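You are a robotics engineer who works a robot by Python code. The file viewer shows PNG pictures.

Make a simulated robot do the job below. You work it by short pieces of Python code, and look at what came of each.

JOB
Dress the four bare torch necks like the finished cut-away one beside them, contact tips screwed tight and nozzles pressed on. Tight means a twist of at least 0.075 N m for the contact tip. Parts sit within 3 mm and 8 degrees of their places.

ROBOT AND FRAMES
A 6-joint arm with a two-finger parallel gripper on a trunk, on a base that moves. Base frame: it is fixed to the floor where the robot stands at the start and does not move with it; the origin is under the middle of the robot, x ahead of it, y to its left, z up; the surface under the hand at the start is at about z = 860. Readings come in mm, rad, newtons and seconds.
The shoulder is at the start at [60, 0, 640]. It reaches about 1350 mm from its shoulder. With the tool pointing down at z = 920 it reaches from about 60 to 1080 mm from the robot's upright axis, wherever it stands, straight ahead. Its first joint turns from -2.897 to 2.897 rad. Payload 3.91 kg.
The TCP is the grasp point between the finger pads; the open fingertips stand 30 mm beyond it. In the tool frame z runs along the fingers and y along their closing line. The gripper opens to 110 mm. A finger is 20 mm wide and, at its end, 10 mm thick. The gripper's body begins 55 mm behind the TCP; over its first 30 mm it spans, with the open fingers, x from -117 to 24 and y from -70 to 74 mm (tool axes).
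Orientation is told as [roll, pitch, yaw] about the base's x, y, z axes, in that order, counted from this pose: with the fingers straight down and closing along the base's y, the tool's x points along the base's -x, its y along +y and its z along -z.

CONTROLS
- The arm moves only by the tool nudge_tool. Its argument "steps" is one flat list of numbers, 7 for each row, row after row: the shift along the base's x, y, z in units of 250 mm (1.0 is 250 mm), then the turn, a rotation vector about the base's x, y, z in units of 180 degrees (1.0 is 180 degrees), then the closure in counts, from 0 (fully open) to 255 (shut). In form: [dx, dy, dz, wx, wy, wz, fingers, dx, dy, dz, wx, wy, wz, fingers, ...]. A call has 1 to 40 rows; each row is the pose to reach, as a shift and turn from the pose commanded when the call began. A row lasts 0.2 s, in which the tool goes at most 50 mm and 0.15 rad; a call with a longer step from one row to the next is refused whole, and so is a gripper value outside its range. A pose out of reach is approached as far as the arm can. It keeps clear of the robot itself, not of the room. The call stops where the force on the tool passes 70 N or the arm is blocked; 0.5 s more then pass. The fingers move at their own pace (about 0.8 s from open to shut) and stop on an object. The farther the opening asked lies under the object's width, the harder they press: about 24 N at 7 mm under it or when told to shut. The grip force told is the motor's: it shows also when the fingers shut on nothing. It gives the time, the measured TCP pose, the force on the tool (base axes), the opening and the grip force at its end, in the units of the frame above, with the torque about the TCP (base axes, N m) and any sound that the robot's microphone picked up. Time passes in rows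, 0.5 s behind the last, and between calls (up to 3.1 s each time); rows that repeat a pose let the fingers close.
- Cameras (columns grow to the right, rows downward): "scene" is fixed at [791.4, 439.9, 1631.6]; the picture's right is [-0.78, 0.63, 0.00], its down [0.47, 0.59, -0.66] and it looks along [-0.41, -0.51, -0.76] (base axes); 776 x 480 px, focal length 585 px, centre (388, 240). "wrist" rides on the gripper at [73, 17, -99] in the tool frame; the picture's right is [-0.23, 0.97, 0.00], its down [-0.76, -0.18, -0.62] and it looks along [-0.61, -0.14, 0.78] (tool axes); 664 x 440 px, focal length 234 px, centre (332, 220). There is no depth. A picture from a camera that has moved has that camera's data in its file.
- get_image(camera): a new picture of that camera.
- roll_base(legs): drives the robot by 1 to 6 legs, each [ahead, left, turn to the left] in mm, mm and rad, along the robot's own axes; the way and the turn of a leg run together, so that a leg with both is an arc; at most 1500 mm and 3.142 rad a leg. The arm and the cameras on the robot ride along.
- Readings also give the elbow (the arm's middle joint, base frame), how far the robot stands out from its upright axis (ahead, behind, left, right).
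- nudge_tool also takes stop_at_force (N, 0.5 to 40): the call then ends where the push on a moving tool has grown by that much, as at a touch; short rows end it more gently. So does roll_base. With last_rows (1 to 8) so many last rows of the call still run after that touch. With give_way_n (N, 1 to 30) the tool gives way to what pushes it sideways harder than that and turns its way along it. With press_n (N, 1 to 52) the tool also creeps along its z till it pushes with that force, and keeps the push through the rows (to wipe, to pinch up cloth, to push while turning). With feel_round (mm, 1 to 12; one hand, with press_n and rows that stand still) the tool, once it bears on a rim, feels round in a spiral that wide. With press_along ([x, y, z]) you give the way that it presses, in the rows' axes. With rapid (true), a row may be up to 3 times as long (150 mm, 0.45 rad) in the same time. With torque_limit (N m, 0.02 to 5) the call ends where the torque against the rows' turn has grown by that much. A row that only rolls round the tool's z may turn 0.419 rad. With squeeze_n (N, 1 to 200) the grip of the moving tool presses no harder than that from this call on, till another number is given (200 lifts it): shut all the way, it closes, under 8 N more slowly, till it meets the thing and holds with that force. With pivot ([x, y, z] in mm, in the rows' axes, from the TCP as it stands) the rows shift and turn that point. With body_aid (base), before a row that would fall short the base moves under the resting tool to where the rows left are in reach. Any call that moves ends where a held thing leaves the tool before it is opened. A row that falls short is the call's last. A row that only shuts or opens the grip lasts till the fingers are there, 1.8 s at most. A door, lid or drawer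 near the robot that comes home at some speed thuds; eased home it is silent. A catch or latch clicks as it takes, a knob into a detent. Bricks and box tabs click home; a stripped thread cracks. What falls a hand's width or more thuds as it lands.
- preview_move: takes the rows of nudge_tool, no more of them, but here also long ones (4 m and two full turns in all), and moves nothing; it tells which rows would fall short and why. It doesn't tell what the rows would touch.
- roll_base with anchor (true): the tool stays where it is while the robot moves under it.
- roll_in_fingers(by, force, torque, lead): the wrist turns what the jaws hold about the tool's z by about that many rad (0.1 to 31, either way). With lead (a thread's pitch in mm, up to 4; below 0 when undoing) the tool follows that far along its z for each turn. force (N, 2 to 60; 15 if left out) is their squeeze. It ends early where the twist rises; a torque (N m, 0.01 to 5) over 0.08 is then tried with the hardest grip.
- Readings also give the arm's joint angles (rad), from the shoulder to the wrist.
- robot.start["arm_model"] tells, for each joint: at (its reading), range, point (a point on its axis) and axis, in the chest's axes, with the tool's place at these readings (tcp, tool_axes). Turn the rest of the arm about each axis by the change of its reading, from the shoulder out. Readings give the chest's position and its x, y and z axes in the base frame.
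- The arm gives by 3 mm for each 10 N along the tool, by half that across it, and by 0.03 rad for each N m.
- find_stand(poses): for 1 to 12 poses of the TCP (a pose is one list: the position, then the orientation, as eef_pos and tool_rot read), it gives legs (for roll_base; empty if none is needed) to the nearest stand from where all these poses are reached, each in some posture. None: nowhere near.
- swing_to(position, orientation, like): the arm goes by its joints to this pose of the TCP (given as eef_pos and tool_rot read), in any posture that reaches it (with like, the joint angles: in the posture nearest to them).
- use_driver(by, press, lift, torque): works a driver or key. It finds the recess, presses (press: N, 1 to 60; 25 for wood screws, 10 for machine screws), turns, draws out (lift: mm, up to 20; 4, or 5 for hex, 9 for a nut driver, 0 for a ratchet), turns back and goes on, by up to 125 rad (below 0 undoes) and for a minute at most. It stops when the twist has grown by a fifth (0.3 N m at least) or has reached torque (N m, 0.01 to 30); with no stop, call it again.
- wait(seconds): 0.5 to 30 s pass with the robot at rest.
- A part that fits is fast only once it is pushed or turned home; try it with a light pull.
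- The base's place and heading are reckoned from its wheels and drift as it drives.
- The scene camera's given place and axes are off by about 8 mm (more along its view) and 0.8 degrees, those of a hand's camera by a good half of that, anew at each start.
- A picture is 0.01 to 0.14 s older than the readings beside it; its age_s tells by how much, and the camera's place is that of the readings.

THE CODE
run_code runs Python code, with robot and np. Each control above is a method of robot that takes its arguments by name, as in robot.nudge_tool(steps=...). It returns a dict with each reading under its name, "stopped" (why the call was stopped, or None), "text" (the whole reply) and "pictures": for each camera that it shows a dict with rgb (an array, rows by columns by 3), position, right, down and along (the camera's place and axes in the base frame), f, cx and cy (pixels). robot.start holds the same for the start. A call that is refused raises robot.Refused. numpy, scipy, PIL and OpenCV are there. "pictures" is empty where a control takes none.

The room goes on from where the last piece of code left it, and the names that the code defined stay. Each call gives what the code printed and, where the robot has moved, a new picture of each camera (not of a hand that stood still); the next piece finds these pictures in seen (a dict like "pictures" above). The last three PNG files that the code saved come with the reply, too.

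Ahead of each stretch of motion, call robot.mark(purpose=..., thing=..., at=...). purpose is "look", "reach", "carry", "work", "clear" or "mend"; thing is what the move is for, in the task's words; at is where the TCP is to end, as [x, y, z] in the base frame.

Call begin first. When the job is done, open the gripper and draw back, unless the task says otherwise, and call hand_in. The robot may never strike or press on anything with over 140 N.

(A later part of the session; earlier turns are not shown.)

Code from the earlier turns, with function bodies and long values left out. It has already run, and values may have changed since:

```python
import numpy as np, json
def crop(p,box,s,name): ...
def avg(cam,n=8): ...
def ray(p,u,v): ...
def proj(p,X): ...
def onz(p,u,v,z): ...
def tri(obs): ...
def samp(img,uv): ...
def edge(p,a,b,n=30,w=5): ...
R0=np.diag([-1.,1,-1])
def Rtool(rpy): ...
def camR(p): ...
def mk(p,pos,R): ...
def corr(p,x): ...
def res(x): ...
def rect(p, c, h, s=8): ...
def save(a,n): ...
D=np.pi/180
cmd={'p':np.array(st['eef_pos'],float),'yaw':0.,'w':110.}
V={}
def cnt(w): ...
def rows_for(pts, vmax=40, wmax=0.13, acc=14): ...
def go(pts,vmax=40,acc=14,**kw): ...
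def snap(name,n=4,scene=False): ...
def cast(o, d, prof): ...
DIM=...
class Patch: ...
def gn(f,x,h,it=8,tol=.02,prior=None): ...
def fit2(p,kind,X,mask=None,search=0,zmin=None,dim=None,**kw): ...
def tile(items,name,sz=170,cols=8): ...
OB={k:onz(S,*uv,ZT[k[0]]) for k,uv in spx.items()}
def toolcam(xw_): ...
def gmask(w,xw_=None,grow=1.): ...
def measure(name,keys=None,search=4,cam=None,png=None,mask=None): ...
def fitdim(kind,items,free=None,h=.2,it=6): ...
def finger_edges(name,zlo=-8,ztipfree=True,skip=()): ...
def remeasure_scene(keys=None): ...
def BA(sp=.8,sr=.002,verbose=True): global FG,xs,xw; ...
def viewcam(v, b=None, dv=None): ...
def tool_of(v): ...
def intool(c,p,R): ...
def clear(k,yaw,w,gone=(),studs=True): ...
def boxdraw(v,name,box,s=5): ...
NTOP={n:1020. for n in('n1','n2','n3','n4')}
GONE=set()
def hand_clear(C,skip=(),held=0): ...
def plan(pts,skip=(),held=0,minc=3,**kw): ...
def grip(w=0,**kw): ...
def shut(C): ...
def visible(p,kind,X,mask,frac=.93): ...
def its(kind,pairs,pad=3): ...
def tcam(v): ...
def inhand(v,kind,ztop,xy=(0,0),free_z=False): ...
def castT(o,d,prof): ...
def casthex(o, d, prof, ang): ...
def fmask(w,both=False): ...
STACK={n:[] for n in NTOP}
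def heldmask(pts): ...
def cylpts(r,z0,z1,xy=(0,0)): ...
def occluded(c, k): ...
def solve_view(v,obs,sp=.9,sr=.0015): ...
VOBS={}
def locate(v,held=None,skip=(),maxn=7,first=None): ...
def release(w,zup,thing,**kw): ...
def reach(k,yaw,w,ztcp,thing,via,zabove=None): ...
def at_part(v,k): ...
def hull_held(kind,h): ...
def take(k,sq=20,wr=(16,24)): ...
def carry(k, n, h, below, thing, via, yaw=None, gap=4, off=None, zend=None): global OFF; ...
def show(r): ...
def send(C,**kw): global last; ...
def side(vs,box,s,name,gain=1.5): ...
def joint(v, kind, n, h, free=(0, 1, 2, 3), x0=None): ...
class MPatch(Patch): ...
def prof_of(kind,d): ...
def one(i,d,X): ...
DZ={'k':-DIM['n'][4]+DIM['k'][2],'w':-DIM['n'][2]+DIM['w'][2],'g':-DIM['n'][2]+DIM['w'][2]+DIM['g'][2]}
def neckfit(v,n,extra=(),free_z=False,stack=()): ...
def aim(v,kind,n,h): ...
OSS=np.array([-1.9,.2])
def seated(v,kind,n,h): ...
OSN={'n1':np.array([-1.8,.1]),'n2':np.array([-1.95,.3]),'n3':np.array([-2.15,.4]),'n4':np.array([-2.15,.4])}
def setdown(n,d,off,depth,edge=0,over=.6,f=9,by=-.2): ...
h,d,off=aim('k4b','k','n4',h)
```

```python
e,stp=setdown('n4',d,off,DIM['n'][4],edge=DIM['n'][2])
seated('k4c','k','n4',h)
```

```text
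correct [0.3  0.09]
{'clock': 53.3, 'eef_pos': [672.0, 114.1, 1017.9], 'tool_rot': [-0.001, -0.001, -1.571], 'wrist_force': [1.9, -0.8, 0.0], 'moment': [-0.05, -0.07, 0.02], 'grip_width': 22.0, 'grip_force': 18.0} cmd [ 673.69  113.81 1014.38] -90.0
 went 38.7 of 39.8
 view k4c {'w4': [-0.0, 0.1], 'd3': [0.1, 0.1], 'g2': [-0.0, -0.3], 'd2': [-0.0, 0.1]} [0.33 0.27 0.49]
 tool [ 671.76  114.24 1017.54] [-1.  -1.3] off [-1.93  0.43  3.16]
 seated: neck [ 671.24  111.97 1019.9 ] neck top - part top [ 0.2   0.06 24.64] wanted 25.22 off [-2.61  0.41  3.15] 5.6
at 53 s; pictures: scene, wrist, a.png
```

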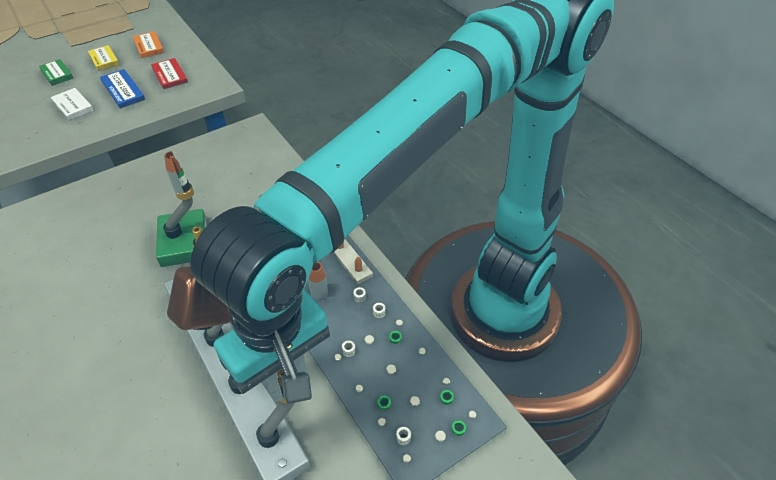

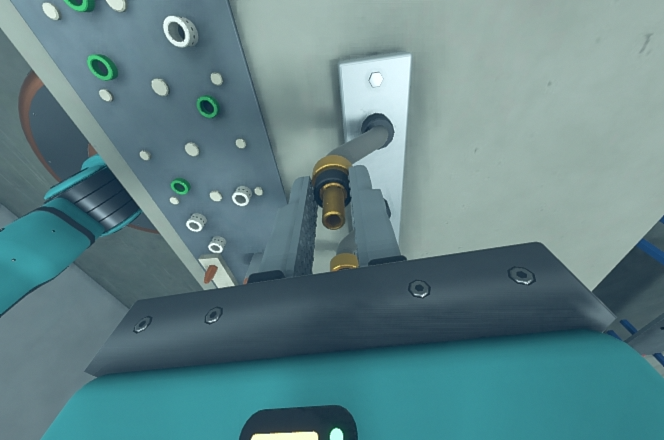

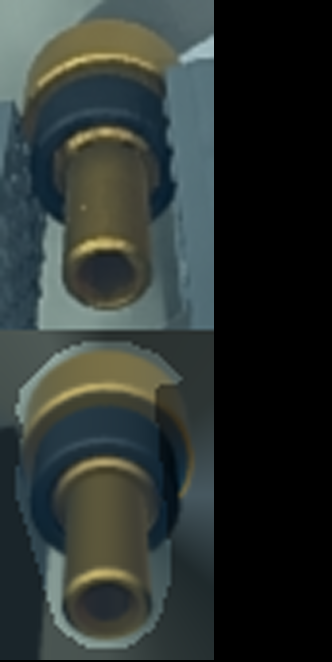

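```python
STACK['n4']=[('k',DZ['k'])]; OB['n4'][:2]=[671.35,112.0]; OSN['n4']=np.array([-2.6,.4])
OFF=np.array([-2.,.6,2.8])
release(32,1060,'black ring on the fourth torch neck')
reach('w4',-100*D,32,899.5,'white ring for the fourth torch neck',[(610,170,1055,-95*D,32),(574,208,985,-100*D,32)])
h=at_part('w4a','w4')
assert abs(h[0])<2.5 and abs(h[1])<2.5 and 18<h[2]<23
take('w4')
carry('w4','n4',h*[1,0,1],h[2]+DIM['w'][2],'white ring onto the fourth torch neck',[(585,198,1020,-98*D),(640,140,1078,-92*D)],yaw=-90*D,off=(*OSN['n4'],2.6))
h,d,off=aim('w4b','w','n4',h)
```

```text
{'clock': 55.1, 'eef_pos': [671.0, 114.9, 1059.5], 'tool_rot': [-0.001, -0.001, -1.571], 'wrist_force': [0.4, -0.3, 0.7], 'moment': [0.0, 0.0, 0.0], 'grip_width': 31.7, 'grip_force': 0.1} cmd [ 673.69  113.81 1057.2 ] -90.0
rows 10 {'housing': (27.2, 'n4'), 'body': (51.1, 'n4'), 'cam': (110.0, 'w4'), 'finger': (9.1, 'n4'), 'fingerup': (29.0, 'n4')}
{'clock': 57.5, 'eef_pos': [571.5, 213.2, 899.0], 'tool_rot': [-0.006, -0.002, -1.743], 'wrist_force': [0.2, -0.7, -0.8], 'moment': [0.0, -0.01, 0.0], 'grip_width': 31.7, 'grip_force': 0.2} cmd [571.69 211.69 896.7 ] -100.0
 view w4a {'d4': [0.1, -0.1], 'w4': [-0.3, 0.1], 'e4': [0.6, -0.1], 'g4': [-0.1, 0.1], 'g2': [0.0, -0.1], 'd8': [0.2, -0.1], 'g3': [-0.4, 0.1]} [0.1  0.1  0.17]
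 tool [570.84 212.19 898.37] [-5.1 -1.5] off [-0.85  0.5   1.67]
 part in tool [-0.11 -0.86 18.98] 9.2
{'clock': 58.7, 'eef_pos': [571.5, 213.2, 899.2], 'tool_rot': [-0.005, 0.001, -1.745], 'wrist_force': [-0.6, -1.0, -0.4], 'moment': [-0.01, 0.02, 0.01], 'grip_width': 17.8, 'grip_force': 18.9} cmd [571.69 211.69 896.7 ] -100.0
   >> mean force: [-0.06, 0.05, -0.11]
rows 11 {'housing': (25.0, 'n4'), 'body': (49.1, 'n4'), 'cam': (125.6, 'n4'), 'finger': (8.6, 'n4'), 'fingerup': (28.6, 'n4'), 'held': (4.1, 'n4')}
{'clock': 61.3, 'eef_pos': [671.7, 114.2, 1059.8], 'tool_rot': [-0.006, 0.002, -1.574], 'wrist_force': [1.3, -0.2, 0.2], 'moment': [0.01, -0.05, 0.0], 'grip_width': 17.8, 'grip_force': 18.9} cmd [ 673.95  111.71 1055.84] -90.0
 view w4b {'d3': [0.1, 0.0], 'g2': [-0.0, -0.4], 'd2': [-0.0, 0.1], 'e3': [-0.0, 0.1]} [0.43 0.33 0.66]
 tool [ 671.35  112.17 1058.72] [-3.7  1.5] off [-2.6   0.46  2.88]
 in-hand fit [-0.04  0.11] 8.9 was [-0.11 -0.86 18.98]
  {'d3': [0.1, -0.0], 'g2': [-0.0, -0.5], 'd2': [0.0, 0.1], 'e3': [-0.0, 0.1], 'n4': [-0.0, 0.0]} [0.15 0.27 0.46]
 neck [ 671.37  111.99 1019.9 ] 6.9 neck top - part bottom [ 0.49 -0.15 -4.18] off [-2.87  0.42  2.78]
at 61 s; pictures: scene, wrist, a.png
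```

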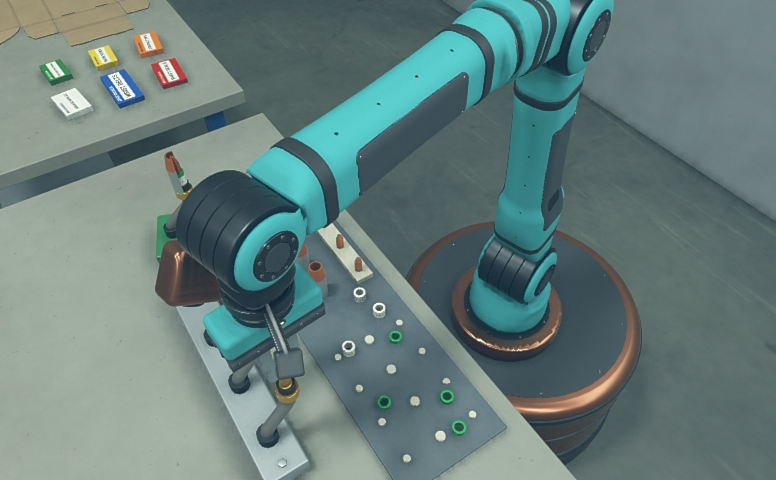

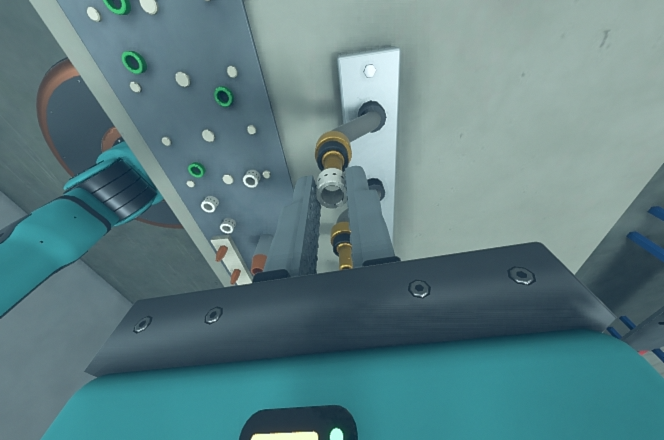

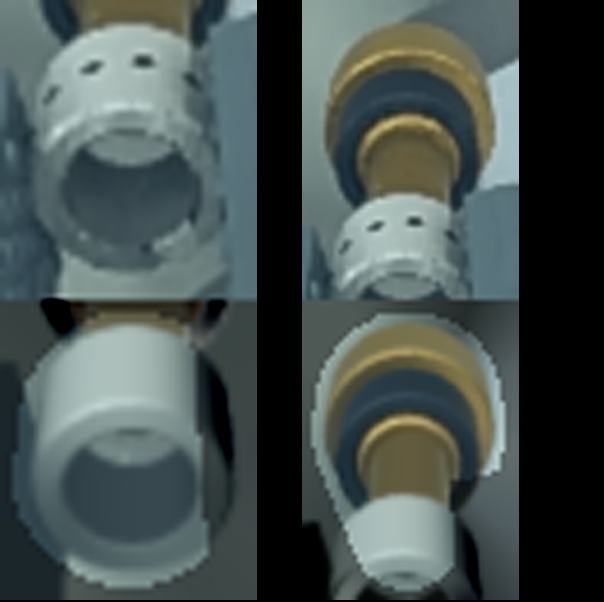

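```python
e,stp=setdown('n4',d,off,DIM['n'][2],edge=0)
seated('w4c','w','n4',h)
```

```text
correct [ 0.26 -0.34]
{'clock': 64.1, 'eef_pos': [672.2, 112.3, 1029.6], 'tool_rot': [-0.006, 0.002, -1.574], 'wrist_force': [-0.4, 0.1, 1.1], 'moment': [0.01, 0.0, -0.02], 'grip_width': 17.8, 'grip_force': 18.5} cmd [ 674.21  111.37 1026.92] -90.0
 went 30.2 of 28.3
 view w4c {'d3': [-0.1, 0.1], 'g2': [0.2, -0.2], 'd2': [0.0, -0.0], 'e3': [-0.0, 0.1]} [0.41 0.3  0.64]
 tool [ 672.29  111.7  1030.76] [-2.7  2.2] off [-1.92  0.33  3.84]
 seated: neck [ 671.4   111.93 1019.9 ] neck top - part top [-0.16  0.26  8.51] wanted 8.59 off [-2.53  0.31  3.45] 7.8
at 64 s; pictures: scene, wrist, a.png
```

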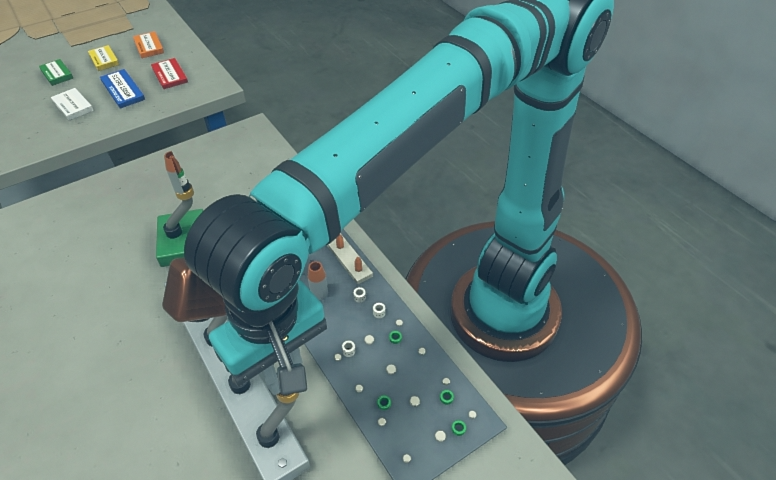

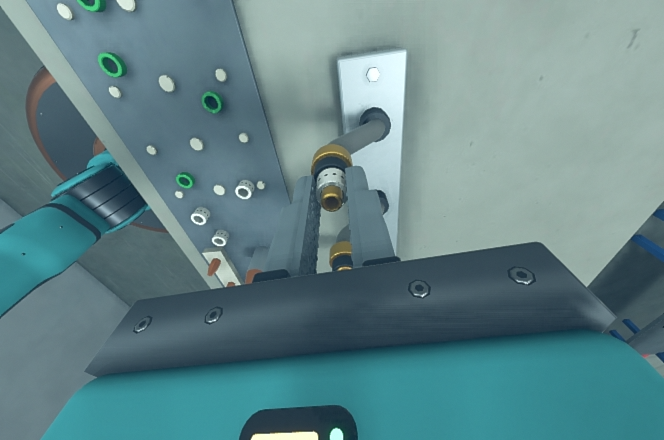

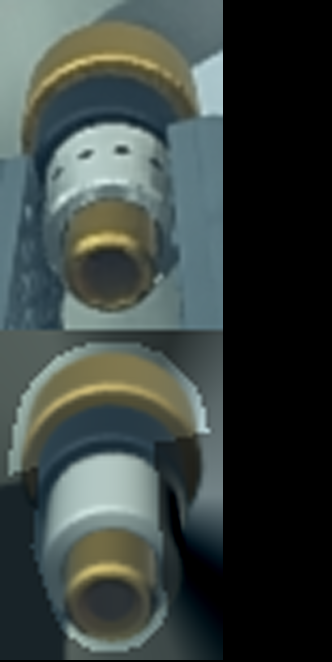

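```python
STACK['n4'].append(('w',DZ['w']))
NAME={'k':'black ring','w':'white ring','g':'green ring','t':'contact tip','z':'nozzle'}; ORD={'n1':'first','n2':'second','n3':'third','n4':'fourth'}
def via_out(a,b,yaw0,yaw1,w,ztop=1058):
    a=np.array(a[:2]);b=np.array(b[:2]); m1=a+(b-a)*.5; m2=a+(b-a)*.93
    return [(*m1,ztop-3,yaw0+(yaw1-yaw0)*.55,w),(*m2,985,yaw0+(yaw1-yaw0)*.95,w)]
def via_in(b,a,yaw0,yaw1,ztop=1078):
    a=np.array(a[:2]);b=np.array(b[:2]); m1=b+(a-b)*.18; m2=b+(a-b)*.7
    return [(*m1,1020,yaw0+(yaw1-yaw0)*.2),(*m2,ztop,yaw0+(yaw1-yaw0)*.8)]
def ring_cycle(prev,k,n,yaw,w,ztcp,hz,finish=True):
    global OFF,h,d,off
    kind=k[0]; OFF=np.array([-1.8,.5,2.5])
    release(w,1060,'%s on the %s torch neck'%(NAME[prev[0]],ORD[prev[1]]))
    reach(k,yaw,w,ztcp,'%s for the %s torch neck'%(NAME[kind],ORD[n]),via_out(OB[prev[1]],OB[k],cmd['yaw'],yaw,w))
    h=at_part(k+'a',k)
    assert abs(h[0])<2.5 and abs(h[1])<2.5 and hz[0]<h[2]<hz[1],'check the grip'
    take(k)
    carry(k,n,h*[1,0,1],h[2]+DIM[kind][2],'%s onto the %s torch neck'%(NAME[kind],ORD[n]),via_in(OB[k],OB[n],yaw,-90*D),yaw=-90*D,off=(*OSN[n],2.6))
    h,d,off=aim(k+'b',kind,n,h)
    assert np.abs(d[:2]).max()<2 and -6.5<d[2]<-2,'check the aim'
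    if finish:
        e,stp=setdown(n,d,off,DIM[kind][2]-DZ[kind],edge=0)
        e=seated(k+'c',kind,n,h); assert abs(e)<1.2 and not stp,'check the seat'
        STACK[n].append((kind,DZ[kind]))
ring_cycle(('w','n4'),'w3','n3',-95*D,32,899.5,(18,23))
```

```text
{'clock': 65.6, 'eef_pos': [671.8, 111.8, 1060.1], 'tool_rot': [-0.006, 0.002, -1.574], 'wrist_force': [1.1, 0.2, 0.2], 'moment': [0.01, 0.0, 0.0], 'grip_width': 31.7, 'grip_force': 0.1} cmd [ 674.21  111.37 1057.5 ] -90.0
rows 10 {'housing': (24.9, 'n2'), 'body': (43.3, 'n3'), 'cam': (67.6, 'n4'), 'finger': (8.1, 'n4'), 'fingerup': (27.0, 'n4')}
{'clock': 68.1, 'eef_pos': [547.4, 58.9, 900.2], 'tool_rot': [0.0, 0.002, -1.656], 'wrist_force': [-0.7, -0.6, 0.2], 'moment': [-0.02, -0.03, -0.02], 'grip_width': 31.7, 'grip_force': 0.0} cmd [548.46  58.63 897.  ] -95.0
 view w3a {'d2': [0.3, 0.1], 'w3': [-0.1, -0.1], 'e2': [-0.3, 0.3], 'g1': [-0.1, -0.0], 'd6': [-0.0, -0.4], 'd5': [0.4, 0.0]} [0.09 0.08 0.17]
 tool [546.46  57.77 900.13] [-1.9  1.2] off [-2.01 -0.86  3.13]
 part in tool [ 1.26  0.19 20.74] 9.2
{'clock': 69.1, 'eef_pos': [547.8, 59.0, 900.0], 'tool_rot': [-0.002, 0.002, -1.656], 'wrist_force': [0.6, 0.1, -0.2], 'moment': [-0.01, -0.01, -0.03], 'grip_width': 18.0, 'grip_force': 18.8} cmd [548.46  58.63 897.  ] -95.0
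   >> mean force: [-0.02, -0.15, 0.04]
rows 10 {'housing': (24.4, 'n2'), 'body': (42.5, 'n3'), 'cam': (67.2, 'n4'), 'finger': (10.1, 'n3'), 'fingerup': (30.1, 'n3'), 'held': (3.8, 'n3')}
{'clock': 71.7, 'eef_pos': [663.7, 22.9, 1060.7], 'tool_rot': [-0.001, 0.001, -1.571], 'wrist_force': [-0.3, -0.2, 1.0], 'moment': [0.03, 0.02, -0.05], 'grip_width': 18.0, 'grip_force': 18.1} cmd [ 664.69   20.92 1057.6 ] -90.0
 view w3b {'d2': [-0.1, 0.1], 'd1': [0.3, -0.2], 'z4': [-0.0, -0.0], 'e2': [-0.1, 0.1]} [0.31 0.34 0.4 ]
 tool [ 662.89   20.89 1060.09] [-3.8  4.2] off [-1.8  -0.03  2.49]
 in-hand fit [ 0.79 -0.03] 8.9 was [ 1.26  0.19 20.74]
  {'d2': [-0.1, 0.1], 'd1': [0.3, -0.2], 'z4': [-0.0, 0.0], 'e2': [-0.1, 0.1], 'n3': [-0.0, -0.0]} [0.14 0.22 0.34]
 neck [ 662.53   22.5  1019.9 ] 7.0 neck top - part bottom [-0.09  0.58 -3.81] off [-1.83  0.07  2.41]
 correct [0.18 0.1 ]
{'clock': 74.4, 'eef_pos': [663.8, 21.6, 1031.1], 'tool_rot': [-0.003, 0.001, -1.571], 'wrist_force': [-2.7, 0.2, 0.1], 'moment': [0.02, 0.02, 0.03], 'grip_width': 18.0, 'grip_force': 18.8} cmd [ 664.87   21.02 1029.04] -90.0
 went 29.6 of 28.0
 view w3c {'d2': [-0.0, 0.1], 'd1': [0.5, 0.0], 'z4': [-0.1, -0.1], 'e2': [-0.1, -0.0]} [0.29 0.3  0.39]
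 tool [ 663.1    21.6  1032.49] [-2.6  3.4] off [-1.77  0.58  3.45]
 seated: neck [ 662.54   22.58 1019.9 ] neck top - part top [-0.34  0.07  8.22] wanted 8.59 off [-1.84  0.64  3.38] 7.6
at 74 s; pictures: scene, wrist, a.png
```

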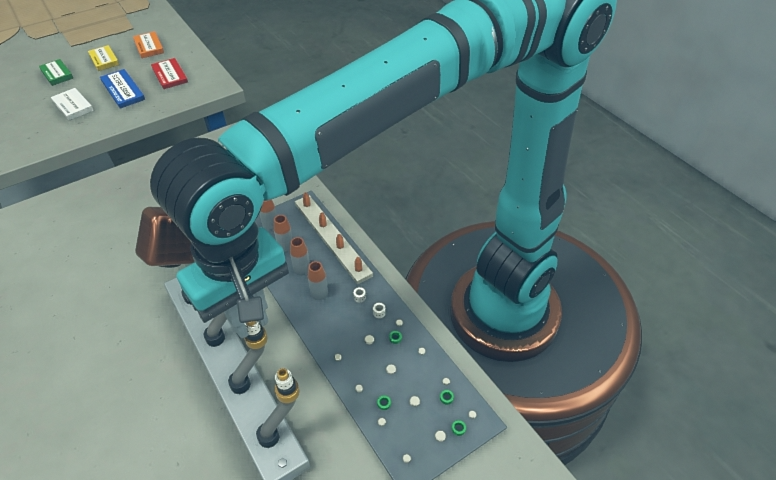

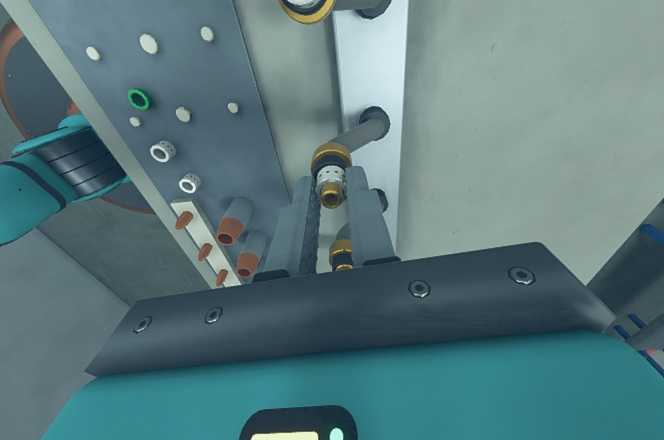

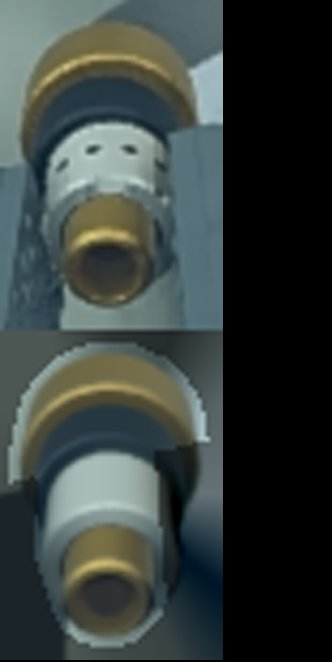

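```python
OSN['n3']=np.array([-1.9,.45]); OSN['n4']=np.array([-2.4,.35])
ring_cycle(('w','n3'),'w2','n2',-90*D,32,899.5,(18,23))
```

```text
{'clock': 76.0, 'eef_pos': [662.5, 20.7, 1059.5], 'tool_rot': [-0.003, 0.001, -1.571], 'wrist_force': [-0.3, -0.1, -0.9], 'moment': [0.0, 0.02, 0.0], 'grip_width': 31.8, 'grip_force': 0.1} cmd [ 664.87   21.02 1057.5 ] -90.0
rows 11 {'housing': (25.9, 'z4'), 'body': (36.9, 'z4'), 'cam': (108.0, 'g1'), 'finger': (9.0, 'n3'), 'fingerup': (24.7, 'w1')}
{'clock': 78.6, 'eef_pos': [467.4, 34.2, 899.3], 'tool_rot': [-0.003, 0.001, -1.571], 'wrist_force': [-0.4, -0.2, 0.1], 'moment': [0.0, -0.01, 0.01], 'grip_width': 31.8, 'grip_force': 0.0} cmd [470.77  33.79 897.  ] -90.0
 view w2a {'g1': [0.0, 0.0], 'w2': [-0.1, -0.4], 'd5': [0.1, 0.1], 'e1': [-0.2, 0.2], 'd1': [0.2, -0.1]} [0.07 0.08 0.2 ]
 tool [467.91  33.35 899.98] [-3.6  3.8] off [-2.86 -0.44  2.98]
 part in tool [ 0.6   1.13 20.58] 9.4
{'clock': 79.5, 'eef_pos': [467.4, 33.9, 899.3], 'tool_rot': [0.001, -0.003, -1.57], 'wrist_force': [0.1, -0.5, -0.7], 'moment': [0.0, -0.01, 0.0], 'grip_width': 17.9, 'grip_force': 18.4} cmd [470.77  33.79 897.  ] -90.0
   >> mean force: [-0.1, 0.33, -0.09]
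rows 12 {'housing': (25.9, 'z4'), 'body': (36.9, 'z4'), 'cam': (108.0, 'g1'), 'finger': (9.9, 'n2'), 'fingerup': (24.7, 'w1'), 'held': (3.8, 'n2')}
{'clock': 82.4, 'eef_pos': [653.9, -67.6, 1061.3], 'tool_rot': [0.001, -0.003, -1.57], 'wrist_force': [0.9, -0.6, 1.3], 'moment': [-0.01, 0.01, 0.02], 'grip_width': 17.9, 'grip_force': 18.3} cmd [ 655.5   -67.5  1057.45] -90.0
 view w2b {'z4': [-0.0, 0.1], 'z3': [-0.0, -0.0], 'z2': [-0.1, -0.1], 'w1': [0.1, -0.1]} [0.34 0.33 0.43]
 tool [ 652.61  -66.98 1060.45] [-0.9 -1.2] off [-2.89  0.52  3.  ]
 in-hand fit [ 0.34 -0.14] 9.2 was [ 0.6   1.13 20.58]
  {'z4': [0.1, 0.1], 'z3': [0.0, 0.0], 'z2': [-0.0, 0.0], 'w1': [0.0, -0.1], 'n2': [-0.1, 0.0]} [0.15 0.24 0.4 ]
 neck [ 653.55  -66.59 1019.9 ] 7.2 neck top - part bottom [ 1.37  0.15 -4.25] off [-3.22  0.47  2.85]
 correct [0.29 0.09]
{'clock': 85.2, 'eef_pos': [653.7, -66.9, 1031.8], 'tool_rot': [0.001, -0.003, -1.57], 'wrist_force': [1.1, -0.1, 3.0], 'moment': [0.01, -0.04, -0.02], 'grip_width': 17.9, 'grip_force': 18.7} cmd [ 655.79  -67.41 1028.45] -90.0
 went 29.5 of 28.4
 view w2c {'z4': [0.0, 0.2], 'z3': [-0.0, -0.0], 'z2': [-0.0, -0.1], 'w1': [0.0, -0.1]} [0.32 0.31 0.4 ]
 tool [ 653.4   -66.83 1031.78] [ 0.2 -1.2] off [-2.39  0.58  3.33]
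 seated: neck [ 653.58  -66.6  1019.9 ] neck top - part top [ 0.41 -0.04  8.72] wanted 8.59 off [-2.53  0.53  3.32] 7.2
at 85 s; pictures: scene, wrist, a.png
```

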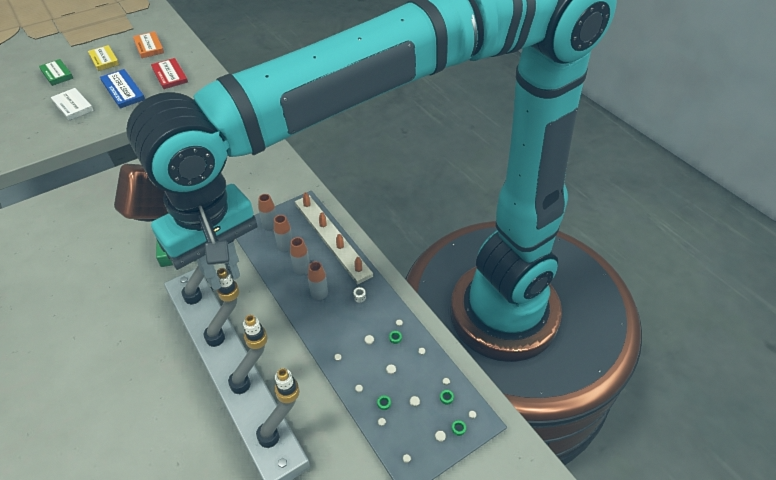

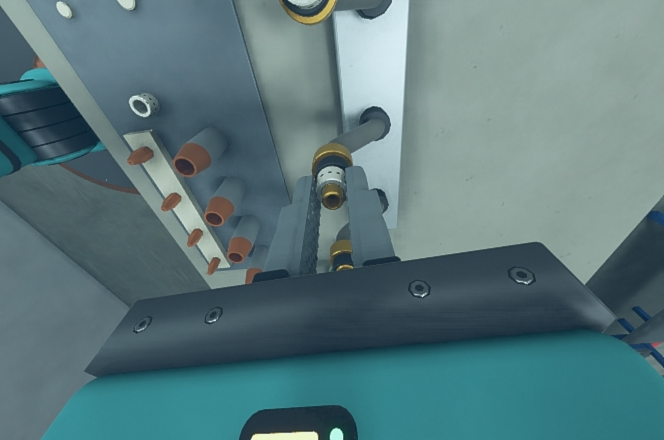

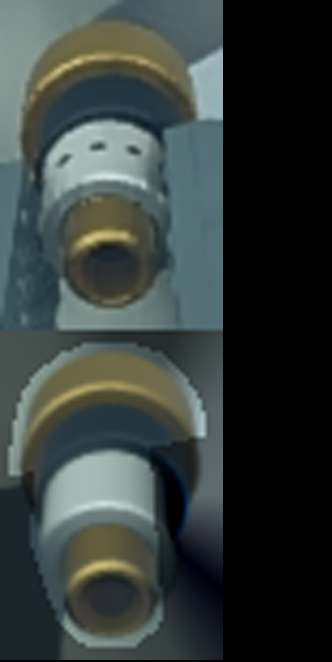

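```python
def setdown(n,d,off,depth,edge=0,over=.7,f=9,by=-.1):
    q=cmd['p'].copy(); tot=-d[2]+depth; e=-d[2]+edge; z0=last['eef_pos'][2]
    c=d[:2]+.55*(off[:2]-OSN[n])+Rtool([0,0,cmd['yaw']])[:2,0]*by; print(' correct',c.round(2))
    dz=[]
    if e>8: dz+=list(np.linspace(min(1.,max(-d[2]-2,0)),e-2,int(np.ceil((e-3)/4.8))+1))
    else: dz+=[max(e-2.5,0),e-1.2]
    dz+=[e+.6,e+2.4]; a=dz[-1]
    if tot-1.5>a: dz+=list(np.linspace(a,tot-1.5,int(np.ceil((tot-1.5-a)/4))+1))[1:]
    dz+=[tot]+[tot+over]*2
    r=send([[q[0]+c[0],q[1]+c[1],q[2]-a,cmd['yaw'],0] for a in dz],stop_at_force=f)
    went=z0-r['eef_pos'][2]
    if r['stopped']: cmd['p'][2]=q[2]-went-.3*max(r['wrist_force'][2],0)
    print(' went',round(went,1),'of',round(tot,1)); return went-tot,r['stopped']
OSN['n2']=np.array([-2.3,.4]); OSN['n1']=np.array([-2.1,.2])
ring_cycle(('w','n2'),'w1','n1',-90*D,32,899.5,(18,23))
```

```text
{'clock': 86.7, 'eef_pos': [655.2, -66.8, 1059.4], 'tool_rot': [0.001, -0.003, -1.57], 'wrist_force': [0.3, -0.1, 0.2], 'moment': [-0.01, 0.0, 0.0], 'grip_width': 31.8, 'grip_force': 0.0} cmd [ 655.79  -67.41 1057.5 ] -90.0
rows 11 {'housing': (25.9, 'z3'), 'body': (22.9, 'z4'), 'cam': (103.0, 'z4'), 'finger': (9.0, 'n2'), 'fingerup': (25.7, 'z4')}
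{'clock': 89.4, 'eef_pos': [474.5, -7.9, 900.5], 'tool_rot': [0.0, -0.003, -1.57], 'wrist_force': [-0.2, -0.1, 0.6], 'moment': [-0.01, -0.03, 0.0], 'grip_width': 31.8, 'grip_force': 0.2} cmd [476.38  -9.18 897.  ] -90.0
 view w1a {'d5': [-0.0, 0.0], 'w1': [0.0, -0.0]} [0.11 0.08 0.22]
 tool [474.54  -7.98 900.22] [-2.1 -0.5] off [-1.84  1.2   3.22]
 part in tool [-0.71  0.08 20.83] 9.2
{'clock': 90.2, 'eef_pos': [474.9, -8.1, 900.4], 'tool_rot': [-0.004, -0.001, -1.572], 'wrist_force': [-0.3, -0.3, 0.6], 'moment': [0.0, -0.01, 0.01], 'grip_width': 18.1, 'grip_force': 18.4} cmd [476.38  -9.18 897.  ] -90.0
   >> mean force: [-0.18, -0.24, 0.27]
rows 12 {'housing': (25.9, 'z3'), 'body': (22.9, 'z4'), 'cam': (103.0, 'z4'), 'finger': (10.2, 'n1'), 'fingerup': (26.6, 'z4'), 'held': (3.8, 'n1')}
{'clock': 93.1, 'eef_pos': [646.0, -155.1, 1060.1], 'tool_rot': [-0.004, -0.001, -1.572], 'wrist_force': [0.5, -0.6, 0.5], 'moment': [-0.01, 0.03, -0.01], 'grip_width': 18.1, 'grip_force': 18.2} cmd [ 646.75 -155.59 1057.69] -90.0
 view w1b {'z4': [-0.1, 0.0], 'z3': [0.0, -0.0], 'z2': [0.0, -0.0], 'z1': [0.1, 0.0]} [0.28 0.28 0.35]
 tool [ 645.2  -154.97 1060.06] [-3.7 -0.8] off [-1.55  0.63  2.37]
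 in-hand fit [-0.05 -0.05] 9.0 was [-0.71  0.08 20.83]
  {'z4': [-0.1, 0.0], 'z3': [0.0, -0.0], 'z2': [0.0, -0.0], 'z1': [0.1, -0.0], 'n1': [0.0, 0.0]} [0.14 0.19 0.28]
 neck [ 644.71 -156.06 1019.9 ] 7.2 neck top - part bottom [-0.26 -0.98 -3.81] off [-1.55  0.59  2.41]
 correct [ 0.04 -0.86]
{'clock': 95.9, 'eef_pos': [644.9, -156.0, 1031.9], 'tool_rot': [-0.002, -0.001, -1.572], 'wrist_force': [0.8, 0.6, 2.6], 'moment': [-0.01, -0.02, 0.0], 'grip_width': 18.1, 'grip_force': 18.8} cmd [ 646.79 -156.46 1029.03] -90.0
 went 28.2 of 28.0
 view w1c {'z4': [-0.1, 0.0], 'z3': [-0.0, -0.0], 'z2': [0.1, -0.0], 'z1': [0.1, -0.0]} [0.25 0.28 0.32]
 tool [ 644.94 -156.45 1032.72] [-3.1  0. ] off [-1.85  0.01  3.69]
 seated: neck [ 644.67 -156.11 1019.9 ] neck top - part top [-0.01  0.35  8.05] wanted 8.59 off [-1.95  0.06  3.64] 6.9
at 96 s; pictures: scene, wrist, a.png
```

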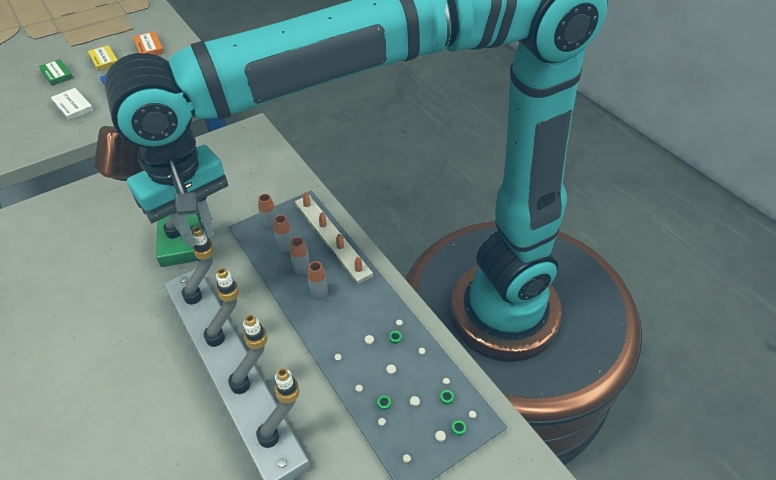

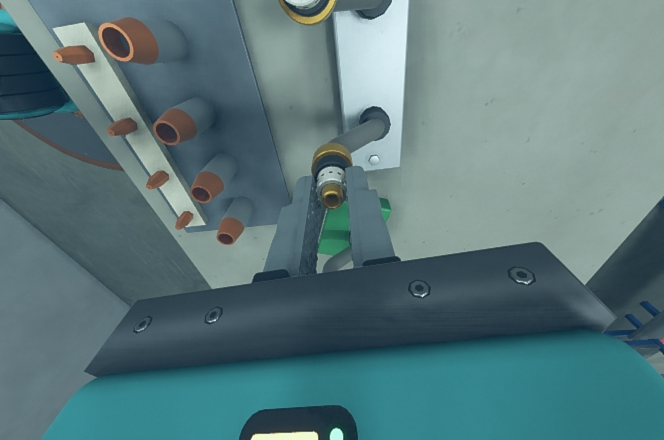

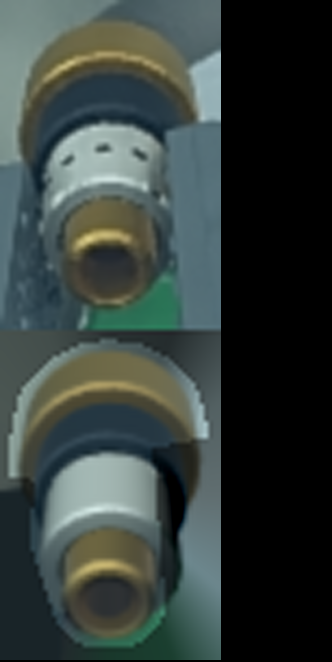

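```python
for k in('g1','g2','g3','g4'):
    print(k,[(y,round(float(clear(k,y*D,30,GONE,True)[0]),1)) for y in range(-130,-19,10)])
ring_cycle(('w','n1'),'g1','n1',-108*D,30,896,(22.5,26.2))
```

```text
g1 [(-130, 6.5), (-120, 6.5), (-110, 5.3), (-100, 5.0), (-90, 2.4), (-80, -1.7), (-70, -4.2), (-60, -3.1), (-50, -2.8), (-40, -3.4), (-30, -4.5), (-20, -0.1)]
g2 [(-130, 10.2), (-120, 10.2), (-110, 9.0), (-100, 7.1), (-90, 4.0), (-80, 0.4), (-70, -3.7), (-60, -4.9), (-50, -4.1), (-40, -4.1), (-30, -4.9), (-20, -3.5)]
g3 [(-130, 10.2), (-120, 9.7), (-110, 8.5), (-100, 6.6), (-90, 4.0), (-80, 0.8), (-70, -2.8), (-60, -5.0), (-50, -5.0), (-40, -5.0), (-30, -5.0), (-20, -5.0)]
g4 [(-130, -6.3), (-120, -6.4), (-110, -5.7), (-100, -5.8), (-90, -6.8), (-80, -4.6), (-70, -3.3), (-60, -2.7), (-50, 1.6), (-40, 5.4), (-30, 8.6), (-20, 10.3)]
{'clock': 97.4, 'eef_pos': [644.3, -156.1, 1059.2], 'tool_rot': [-0.004, 0.0, -1.572], 'wrist_force': [0.1, 1.0, 0.5], 'moment': [-0.05, -0.01, 0.04], 'grip_width': 29.8, 'grip_force': 0.1} cmd [ 646.79 -156.46 1057.5 ] -90.0
rows 13 {'housing': (22.4, 'z4'), 'body': (68.6, 'z4'), 'cam': (104.7, 'g2'), 'finger': (9.8, 'n1'), 'fingerup': (29.8, 'n1')}
{'clock': 100.5, 'eef_pos': [477.4, 85.3, 896.0], 'tool_rot': [-0.001, -0.004, -1.884], 'wrist_force': [0.4, 0.1, -0.8], 'moment': [0.0, 0.01, -0.03], 'grip_width': 29.8, 'grip_force': 0.0} cmd [480.66  85.49 893.5 ] -108.0
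 view g1a {'e2': [-0.1, 0.7], 'd6': [-0.1, -0.3], 'g1': [-0.0, -0.2], 'd2': [0.2, 0.1], 'd1': [0.0, -0.1]} [0.08 0.09 0.15]
 tool [478.73  86.07 896.93] [ 0.7 -2.7] off [-1.93  0.58  3.43]
 part in tool [-2.000e-02  1.400e-01  2.539e+01] 5.9
{'clock': 101.5, 'eef_pos': [477.7, 85.4, 895.8], 'tool_rot': [-0.002, -0.004, -1.884], 'wrist_force': [0.5, -0.7, -0.3], 'moment': [-0.03, 0.03, -0.03], 'grip_width': 17.8, 'grip_force': 18.8} cmd [480.66  85.49 893.5 ] -108.0
   >> mean force: [0.36, -0.18, -0.26]
rows 14 {'housing': (22.4, 'z4'), 'body': (68.6, 'z4'), 'cam': (104.7, 'g2'), 'finger': (6.8, 'n1'), 'fingerup': (26.8, 'n1'), 'held': (3.8, 'n1')}
{'clock': 105.0, 'eef_pos': [645.0, -156.9, 1057.3], 'tool_rot': [0.0, -0.001, -1.571], 'wrist_force': [0.2, -0.6, 0.3], 'moment': [0.0, -0.04, 0.03], 'grip_width': 17.8, 'grip_force': 18.2} cmd [ 646.75 -156.28 1054.3 ] -90.0
 view g1b {'z4': [-0.0, 0.0], 'z3': [-0.0, -0.1], 'z2': [-0.0, -0.0], 'z1': [0.1, -0.0]} [0.28 0.28 0.36]
 tool [ 644.46 -156.3  1057.67] [0.2 1.9] off [-2.29 -0.02  3.38]
 in-hand fit [-0.48 -0.12] 5.0 was [-2.000e-02  1.400e-01  2.539e+01]
  {'z4': [0.0, -0.0], 'z3': [0.0, -0.0], 'z2': [0.0, 0.1], 'z1': [0.1, 0.1], 'n1': [-0.1, -0.1]} [0.14 0.2  0.29]
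 neck [ 644.68 -156.28 1019.9 ] 6.9 neck top - part bottom [ 0.46  0.17 -4.44] off [-2.43  0.29  3.04]
 correct [0.28 0.12]
{'clock': 106.9, 'eef_pos': [645.5, -156.4, 1045.0], 'tool_rot': [-0.001, -0.001, -1.571], 'wrist_force': [-3.5, 0.9, 2.6], 'moment': [0.07, 0.06, -0.02], 'grip_width': 17.8, 'grip_force': 18.5} cmd [ 647.03 -156.16 1040.57] -90.0
 went 12.3 of 13.0
 view g1c {'z4': [0.0, 0.0], 'z3': [0.0, -0.0], 'z2': [0.0, 0.0], 'z1': [0.0, 0.0]} [0.26 0.27 0.33]
 tool [ 645.28 -156.01 1044.66] [-3.4  0.6] off [-1.74  0.15  4.09]
 seated: neck [ 644.65 -156.1  1019.9 ] neck top - part top [-0.33  0.38  0.63] wanted 0.98 off [-1.88  0.15  4.08] 6.5
at 107 s; pictures: scene, wrist, a.png
```

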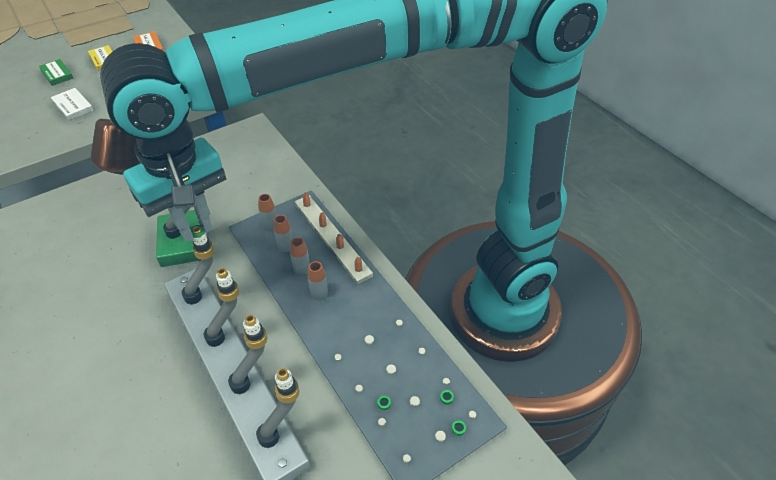

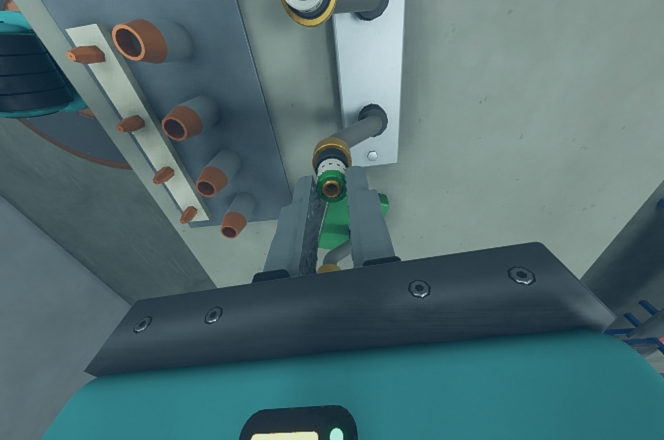

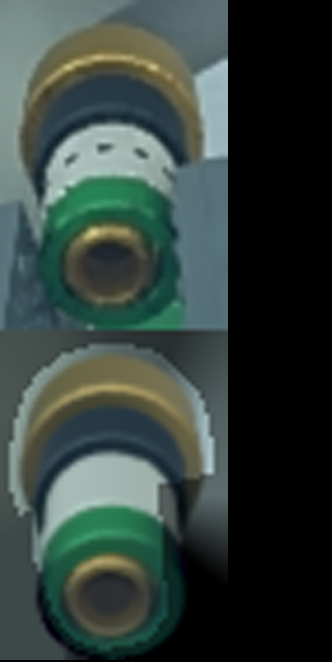

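```python
OSN['n1']=np.array([-1.9,.15])
ring_cycle(('g','n1'),'g2','n2',-103*D,30,895.7,(22.5,26.2))
```

```text
{'clock': 109.2, 'eef_pos': [646.2, -157.6, 1059.9], 'tool_rot': [-0.001, -0.001, -1.571], 'wrist_force': [0.6, 0.7, 0.1], 'moment': [-0.01, 0.01, -0.02], 'grip_width': 29.9, 'grip_force': 0.2} cmd [ 647.03 -156.16 1057.5 ] -90.0
rows 14 {'housing': (36.6, 'n3'), 'body': (42.8, 'n4'), 'cam': (87.1, 'n4'), 'finger': (7.6, 'n2'), 'fingerup': (27.3, 'n2')}
{'clock': 112.5, 'eef_pos': [558.9, 159.9, 896.1], 'tool_rot': [-0.002, 0.001, -1.796], 'wrist_force': [0.3, -0.3, 1.6], 'moment': [0.0, -0.04, -0.04], 'grip_width': 29.9, 'grip_force': 0.0} cmd [560.68 157.05 893.2 ] -103.0
 view g2a {'d3': [-0.1, 0.1], 'g2': [-0.1, -0.4], 'e4': [0.1, -0.4], 'e3': [0.2, 0.3], 'g4': [0.1, 0.5], 'g3': [-0.1, 0.0], 'd8': [-0.1, -0.1]} [0.09 0.08 0.16]
 tool [559.22 158.69 895.44] [-2.6  1.4] off [-1.46  1.64  2.24]
 part in tool [-1.59e+00  1.00e-02  2.39e+01] 5.5
{'clock': 113.2, 'eef_pos': [559.1, 159.6, 896.1], 'tool_rot': [-0.004, 0.001, -1.796], 'wrist_force': [1.5, 0.1, 0.5], 'moment': [-0.02, -0.01, 0.0], 'grip_width': 17.9, 'grip_force': 18.5} cmd [560.68 157.05 893.2 ] -103.0
   >> mean force: [-0.15, 0.14, 0.57]
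rows 13 {'housing': (35.6, 'n3'), 'body': (42.2, 'n4'), 'cam': (90.7, 'n4'), 'finger': (5.3, 'n2'), 'fingerup': (25.3, 'n2'), 'held': (3.8, 'n2')}
{'clock': 116.5, 'eef_pos': [653.6, -65.2, 1055.9], 'tool_rot': [0.003, 0.001, -1.572], 'wrist_force': [-0.9, -0.4, -0.8], 'moment': [0.02, -0.02, 0.0], 'grip_width': 17.9, 'grip_force': 18.9} cmd [ 655.85  -65.41 1052.81] -90.0
 view g2b {'z4': [-0.0, 0.0], 'z3': [0.0, -0.1], 'z2': [0.0, -0.0], 'd5': [-0.0, 0.0]} [0.27 0.33 0.34]
 tool [ 652.7   -65.58 1055.18] [0.6 2.4] off [-3.15 -0.17  2.37]
 in-hand fit [-1.5  -0.12] 5.3 was [-1.59e+00  1.00e-02  2.39e+01]
  {'z4': [-0.0, 0.1], 'z3': [0.0, -0.0], 'z2': [0.0, -0.0], 'd5': [0.0, 0.0], 'n2': [0.0, -0.1]} [0.13 0.23 0.33]
 neck [ 653.55  -66.67 1019.9 ] 7.0 neck top - part bottom [ 0.86  0.19 -3.71] off [-3.06 -0.    2.32]
 correct [ 0.44 -0.13]
{'clock': 118.4, 'eef_pos': [655.5, -65.5, 1042.9], 'tool_rot': [0.001, 0.001, -1.572], 'wrist_force': [-0.6, -0.8, 0.5], 'moment': [-0.04, 0.04, 0.01], 'grip_width': 17.9, 'grip_force': 17.8} cmd [ 656.29  -65.54 1039.81] -90.0
 went 13.0 of 12.3
 view g2c {'z4': [-0.0, 0.0], 'z3': [-0.1, -0.0], 'z2': [0.0, 0.0], 'd5': [0.0, -0.0]} [0.26 0.32 0.33]
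 tool [ 653.7   -65.64 1043.7 ] [0.2 2.5] off [-2.59 -0.1   3.89]
 seated: neck [ 653.51  -66.63 1019.9 ] neck top - part top [-0.22  0.32  0.14] wanted 0.98 off [-2.45  0.04  3.85] 7.0
at 118 s; pictures: scene, wrist, a.png
```

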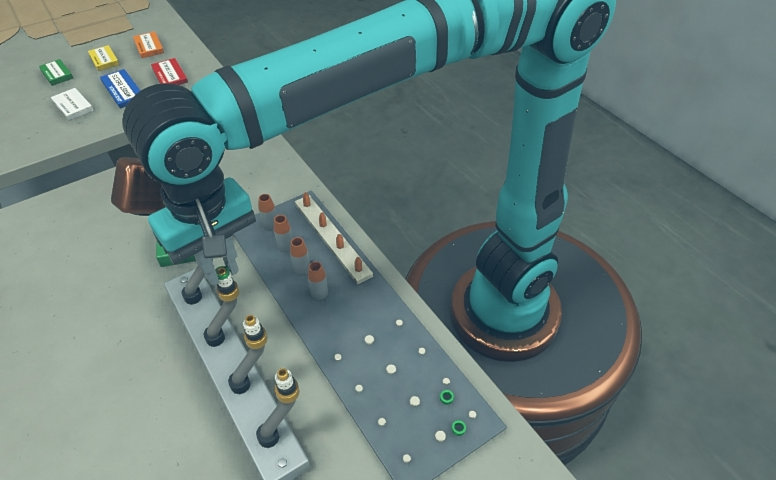

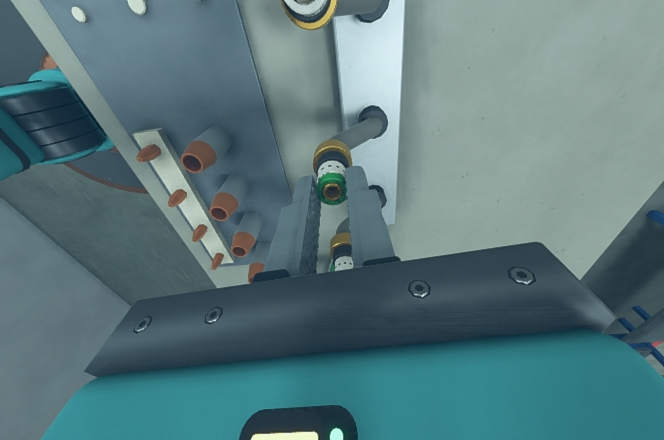

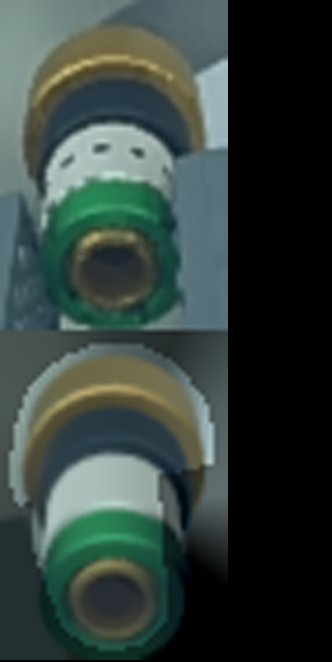

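```python
ring_cycle(('g','n2'),'g3','n3',-102*D,30,895.7,(22.5,26.2))
```

```text
{'clock': 119.9, 'eef_pos': [654.5, -65.4, 1060.1], 'tool_rot': [-0.002, 0.0, -1.573], 'wrist_force': [1.1, -0.6, -0.5], 'moment': [-0.02, 0.01, 0.0], 'grip_width': 29.7, 'grip_force': 0.0} cmd [ 656.29  -65.54 1057.5 ] -90.0
rows 14 {'housing': (91.8, 'n3'), 'body': (79.2, 'g3'), 'cam': (104.2, 'g4'), 'finger': (9.9, 'n2'), 'fingerup': (29.3, 'g4')}
{'clock': 123.2, 'eef_pos': [486.3, 208.1, 895.8], 'tool_rot': [-0.003, 0.002, -1.776], 'wrist_force': [-0.1, 0.1, -0.3], 'moment': [-0.03, -0.01, 0.04], 'grip_width': 29.7, 'grip_force': 0.2} cmd [487.06 206.24 893.2 ] -102.0
 view g3a {'g4': [-0.0, 0.3], 'e4': [0.3, 0.1], 'd8': [0.2, 0.0], 'g3': [-0.6, -0.1], 'd4': [0.2, -0.4], 'd7': [-0.1, -0.2], 'd3': [-0.5, 0.1]} [0.08 0.08 0.15]
 tool [486.03 207.01 896.14] [-3.9  5.1] off [-1.03  0.76  2.94]
 part in tool [-0.62 -0.33 24.59] 6.0
{'clock': 124.4, 'eef_pos': [486.1, 207.9, 895.6], 'tool_rot': [0.002, -0.003, -1.776], 'wrist_force': [-0.5, -0.2, 0.2], 'moment': [0.02, -0.03, -0.02], 'grip_width': 17.4, 'grip_force': 18.7} cmd [487.06 206.24 893.2 ] -102.0
   >> mean force: [0.24, 0.15, 0.15]
rows 13 {'housing': (94.1, 'n2'), 'body': (80.2, 'g4'), 'cam': (104.2, 'g4'), 'finger': (6.0, 'n3'), 'fingerup': (26.0, 'n3'), 'held': (3.8, 'n3')}
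{'clock': 127.4, 'eef_pos': [662.3, 23.9, 1057.6], 'tool_rot': [0.002, -0.003, -1.567], 'wrist_force': [-1.7, 0.7, -1.3], 'moment': [0.0, -0.01, -0.02], 'grip_width': 17.4, 'grip_force': 19.4} cmd [ 664.44   22.75 1053.5 ] -90.0
 view g3b {'d2': [-0.0, 0.1], 'd1': [0.4, -0.2], 'z4': [0.0, -0.0], 'e2': [-0.2, 0.0]} [0.31 0.33 0.4 ]
 tool [ 661.88   22.61 1056.68] [ 0.9 -2.9] off [-2.56 -0.14  3.17]
 in-hand fit [-0.51 -0.09] 6.1 was [-0.62 -0.33 24.59]
  {'d2': [0.0, 0.1], 'd1': [0.4, -0.2], 'z4': [0.1, 0.1], 'e2': [-0.2, 0.0], 'n3': [-0.1, -0.0]} [0.14 0.22 0.34]
 neck [ 662.59   22.59 1019.9 ] 7.5 neck top - part bottom [ 0.98  0.51 -4.47] off [-2.78 -0.06  3.07]
 correct [0.5  0.13]
{'clock': 129.3, 'eef_pos': [662.7, 23.7, 1044.0], 'tool_rot': [0.002, -0.003, -1.567], 'wrist_force': [0.8, -1.4, 2.8], 'moment': [0.01, 0.02, 0.0], 'grip_width': 17.4, 'grip_force': 18.8} cmd [ 664.94   22.88 1039.75] -90.0
 went 13.6 of 13.1
 view g3c {'d2': [-0.0, 0.1], 'd1': [0.4, -0.1], 'z4': [-0.1, -0.1], 'e2': [-0.2, 0.1]} [0.3  0.31 0.42]
 tool [ 662.45   22.9  1043.37] [ 1.6 -2.6] off [-2.49  0.01  3.62]
 seated: neck [ 662.61   22.6  1019.9 ] neck top - part top [0.44 0.31 1.11] wanted 0.98 off [-2.73 -0.01  3.63] 6.9
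at 129 s; pictures: scene, wrist, a.png
```

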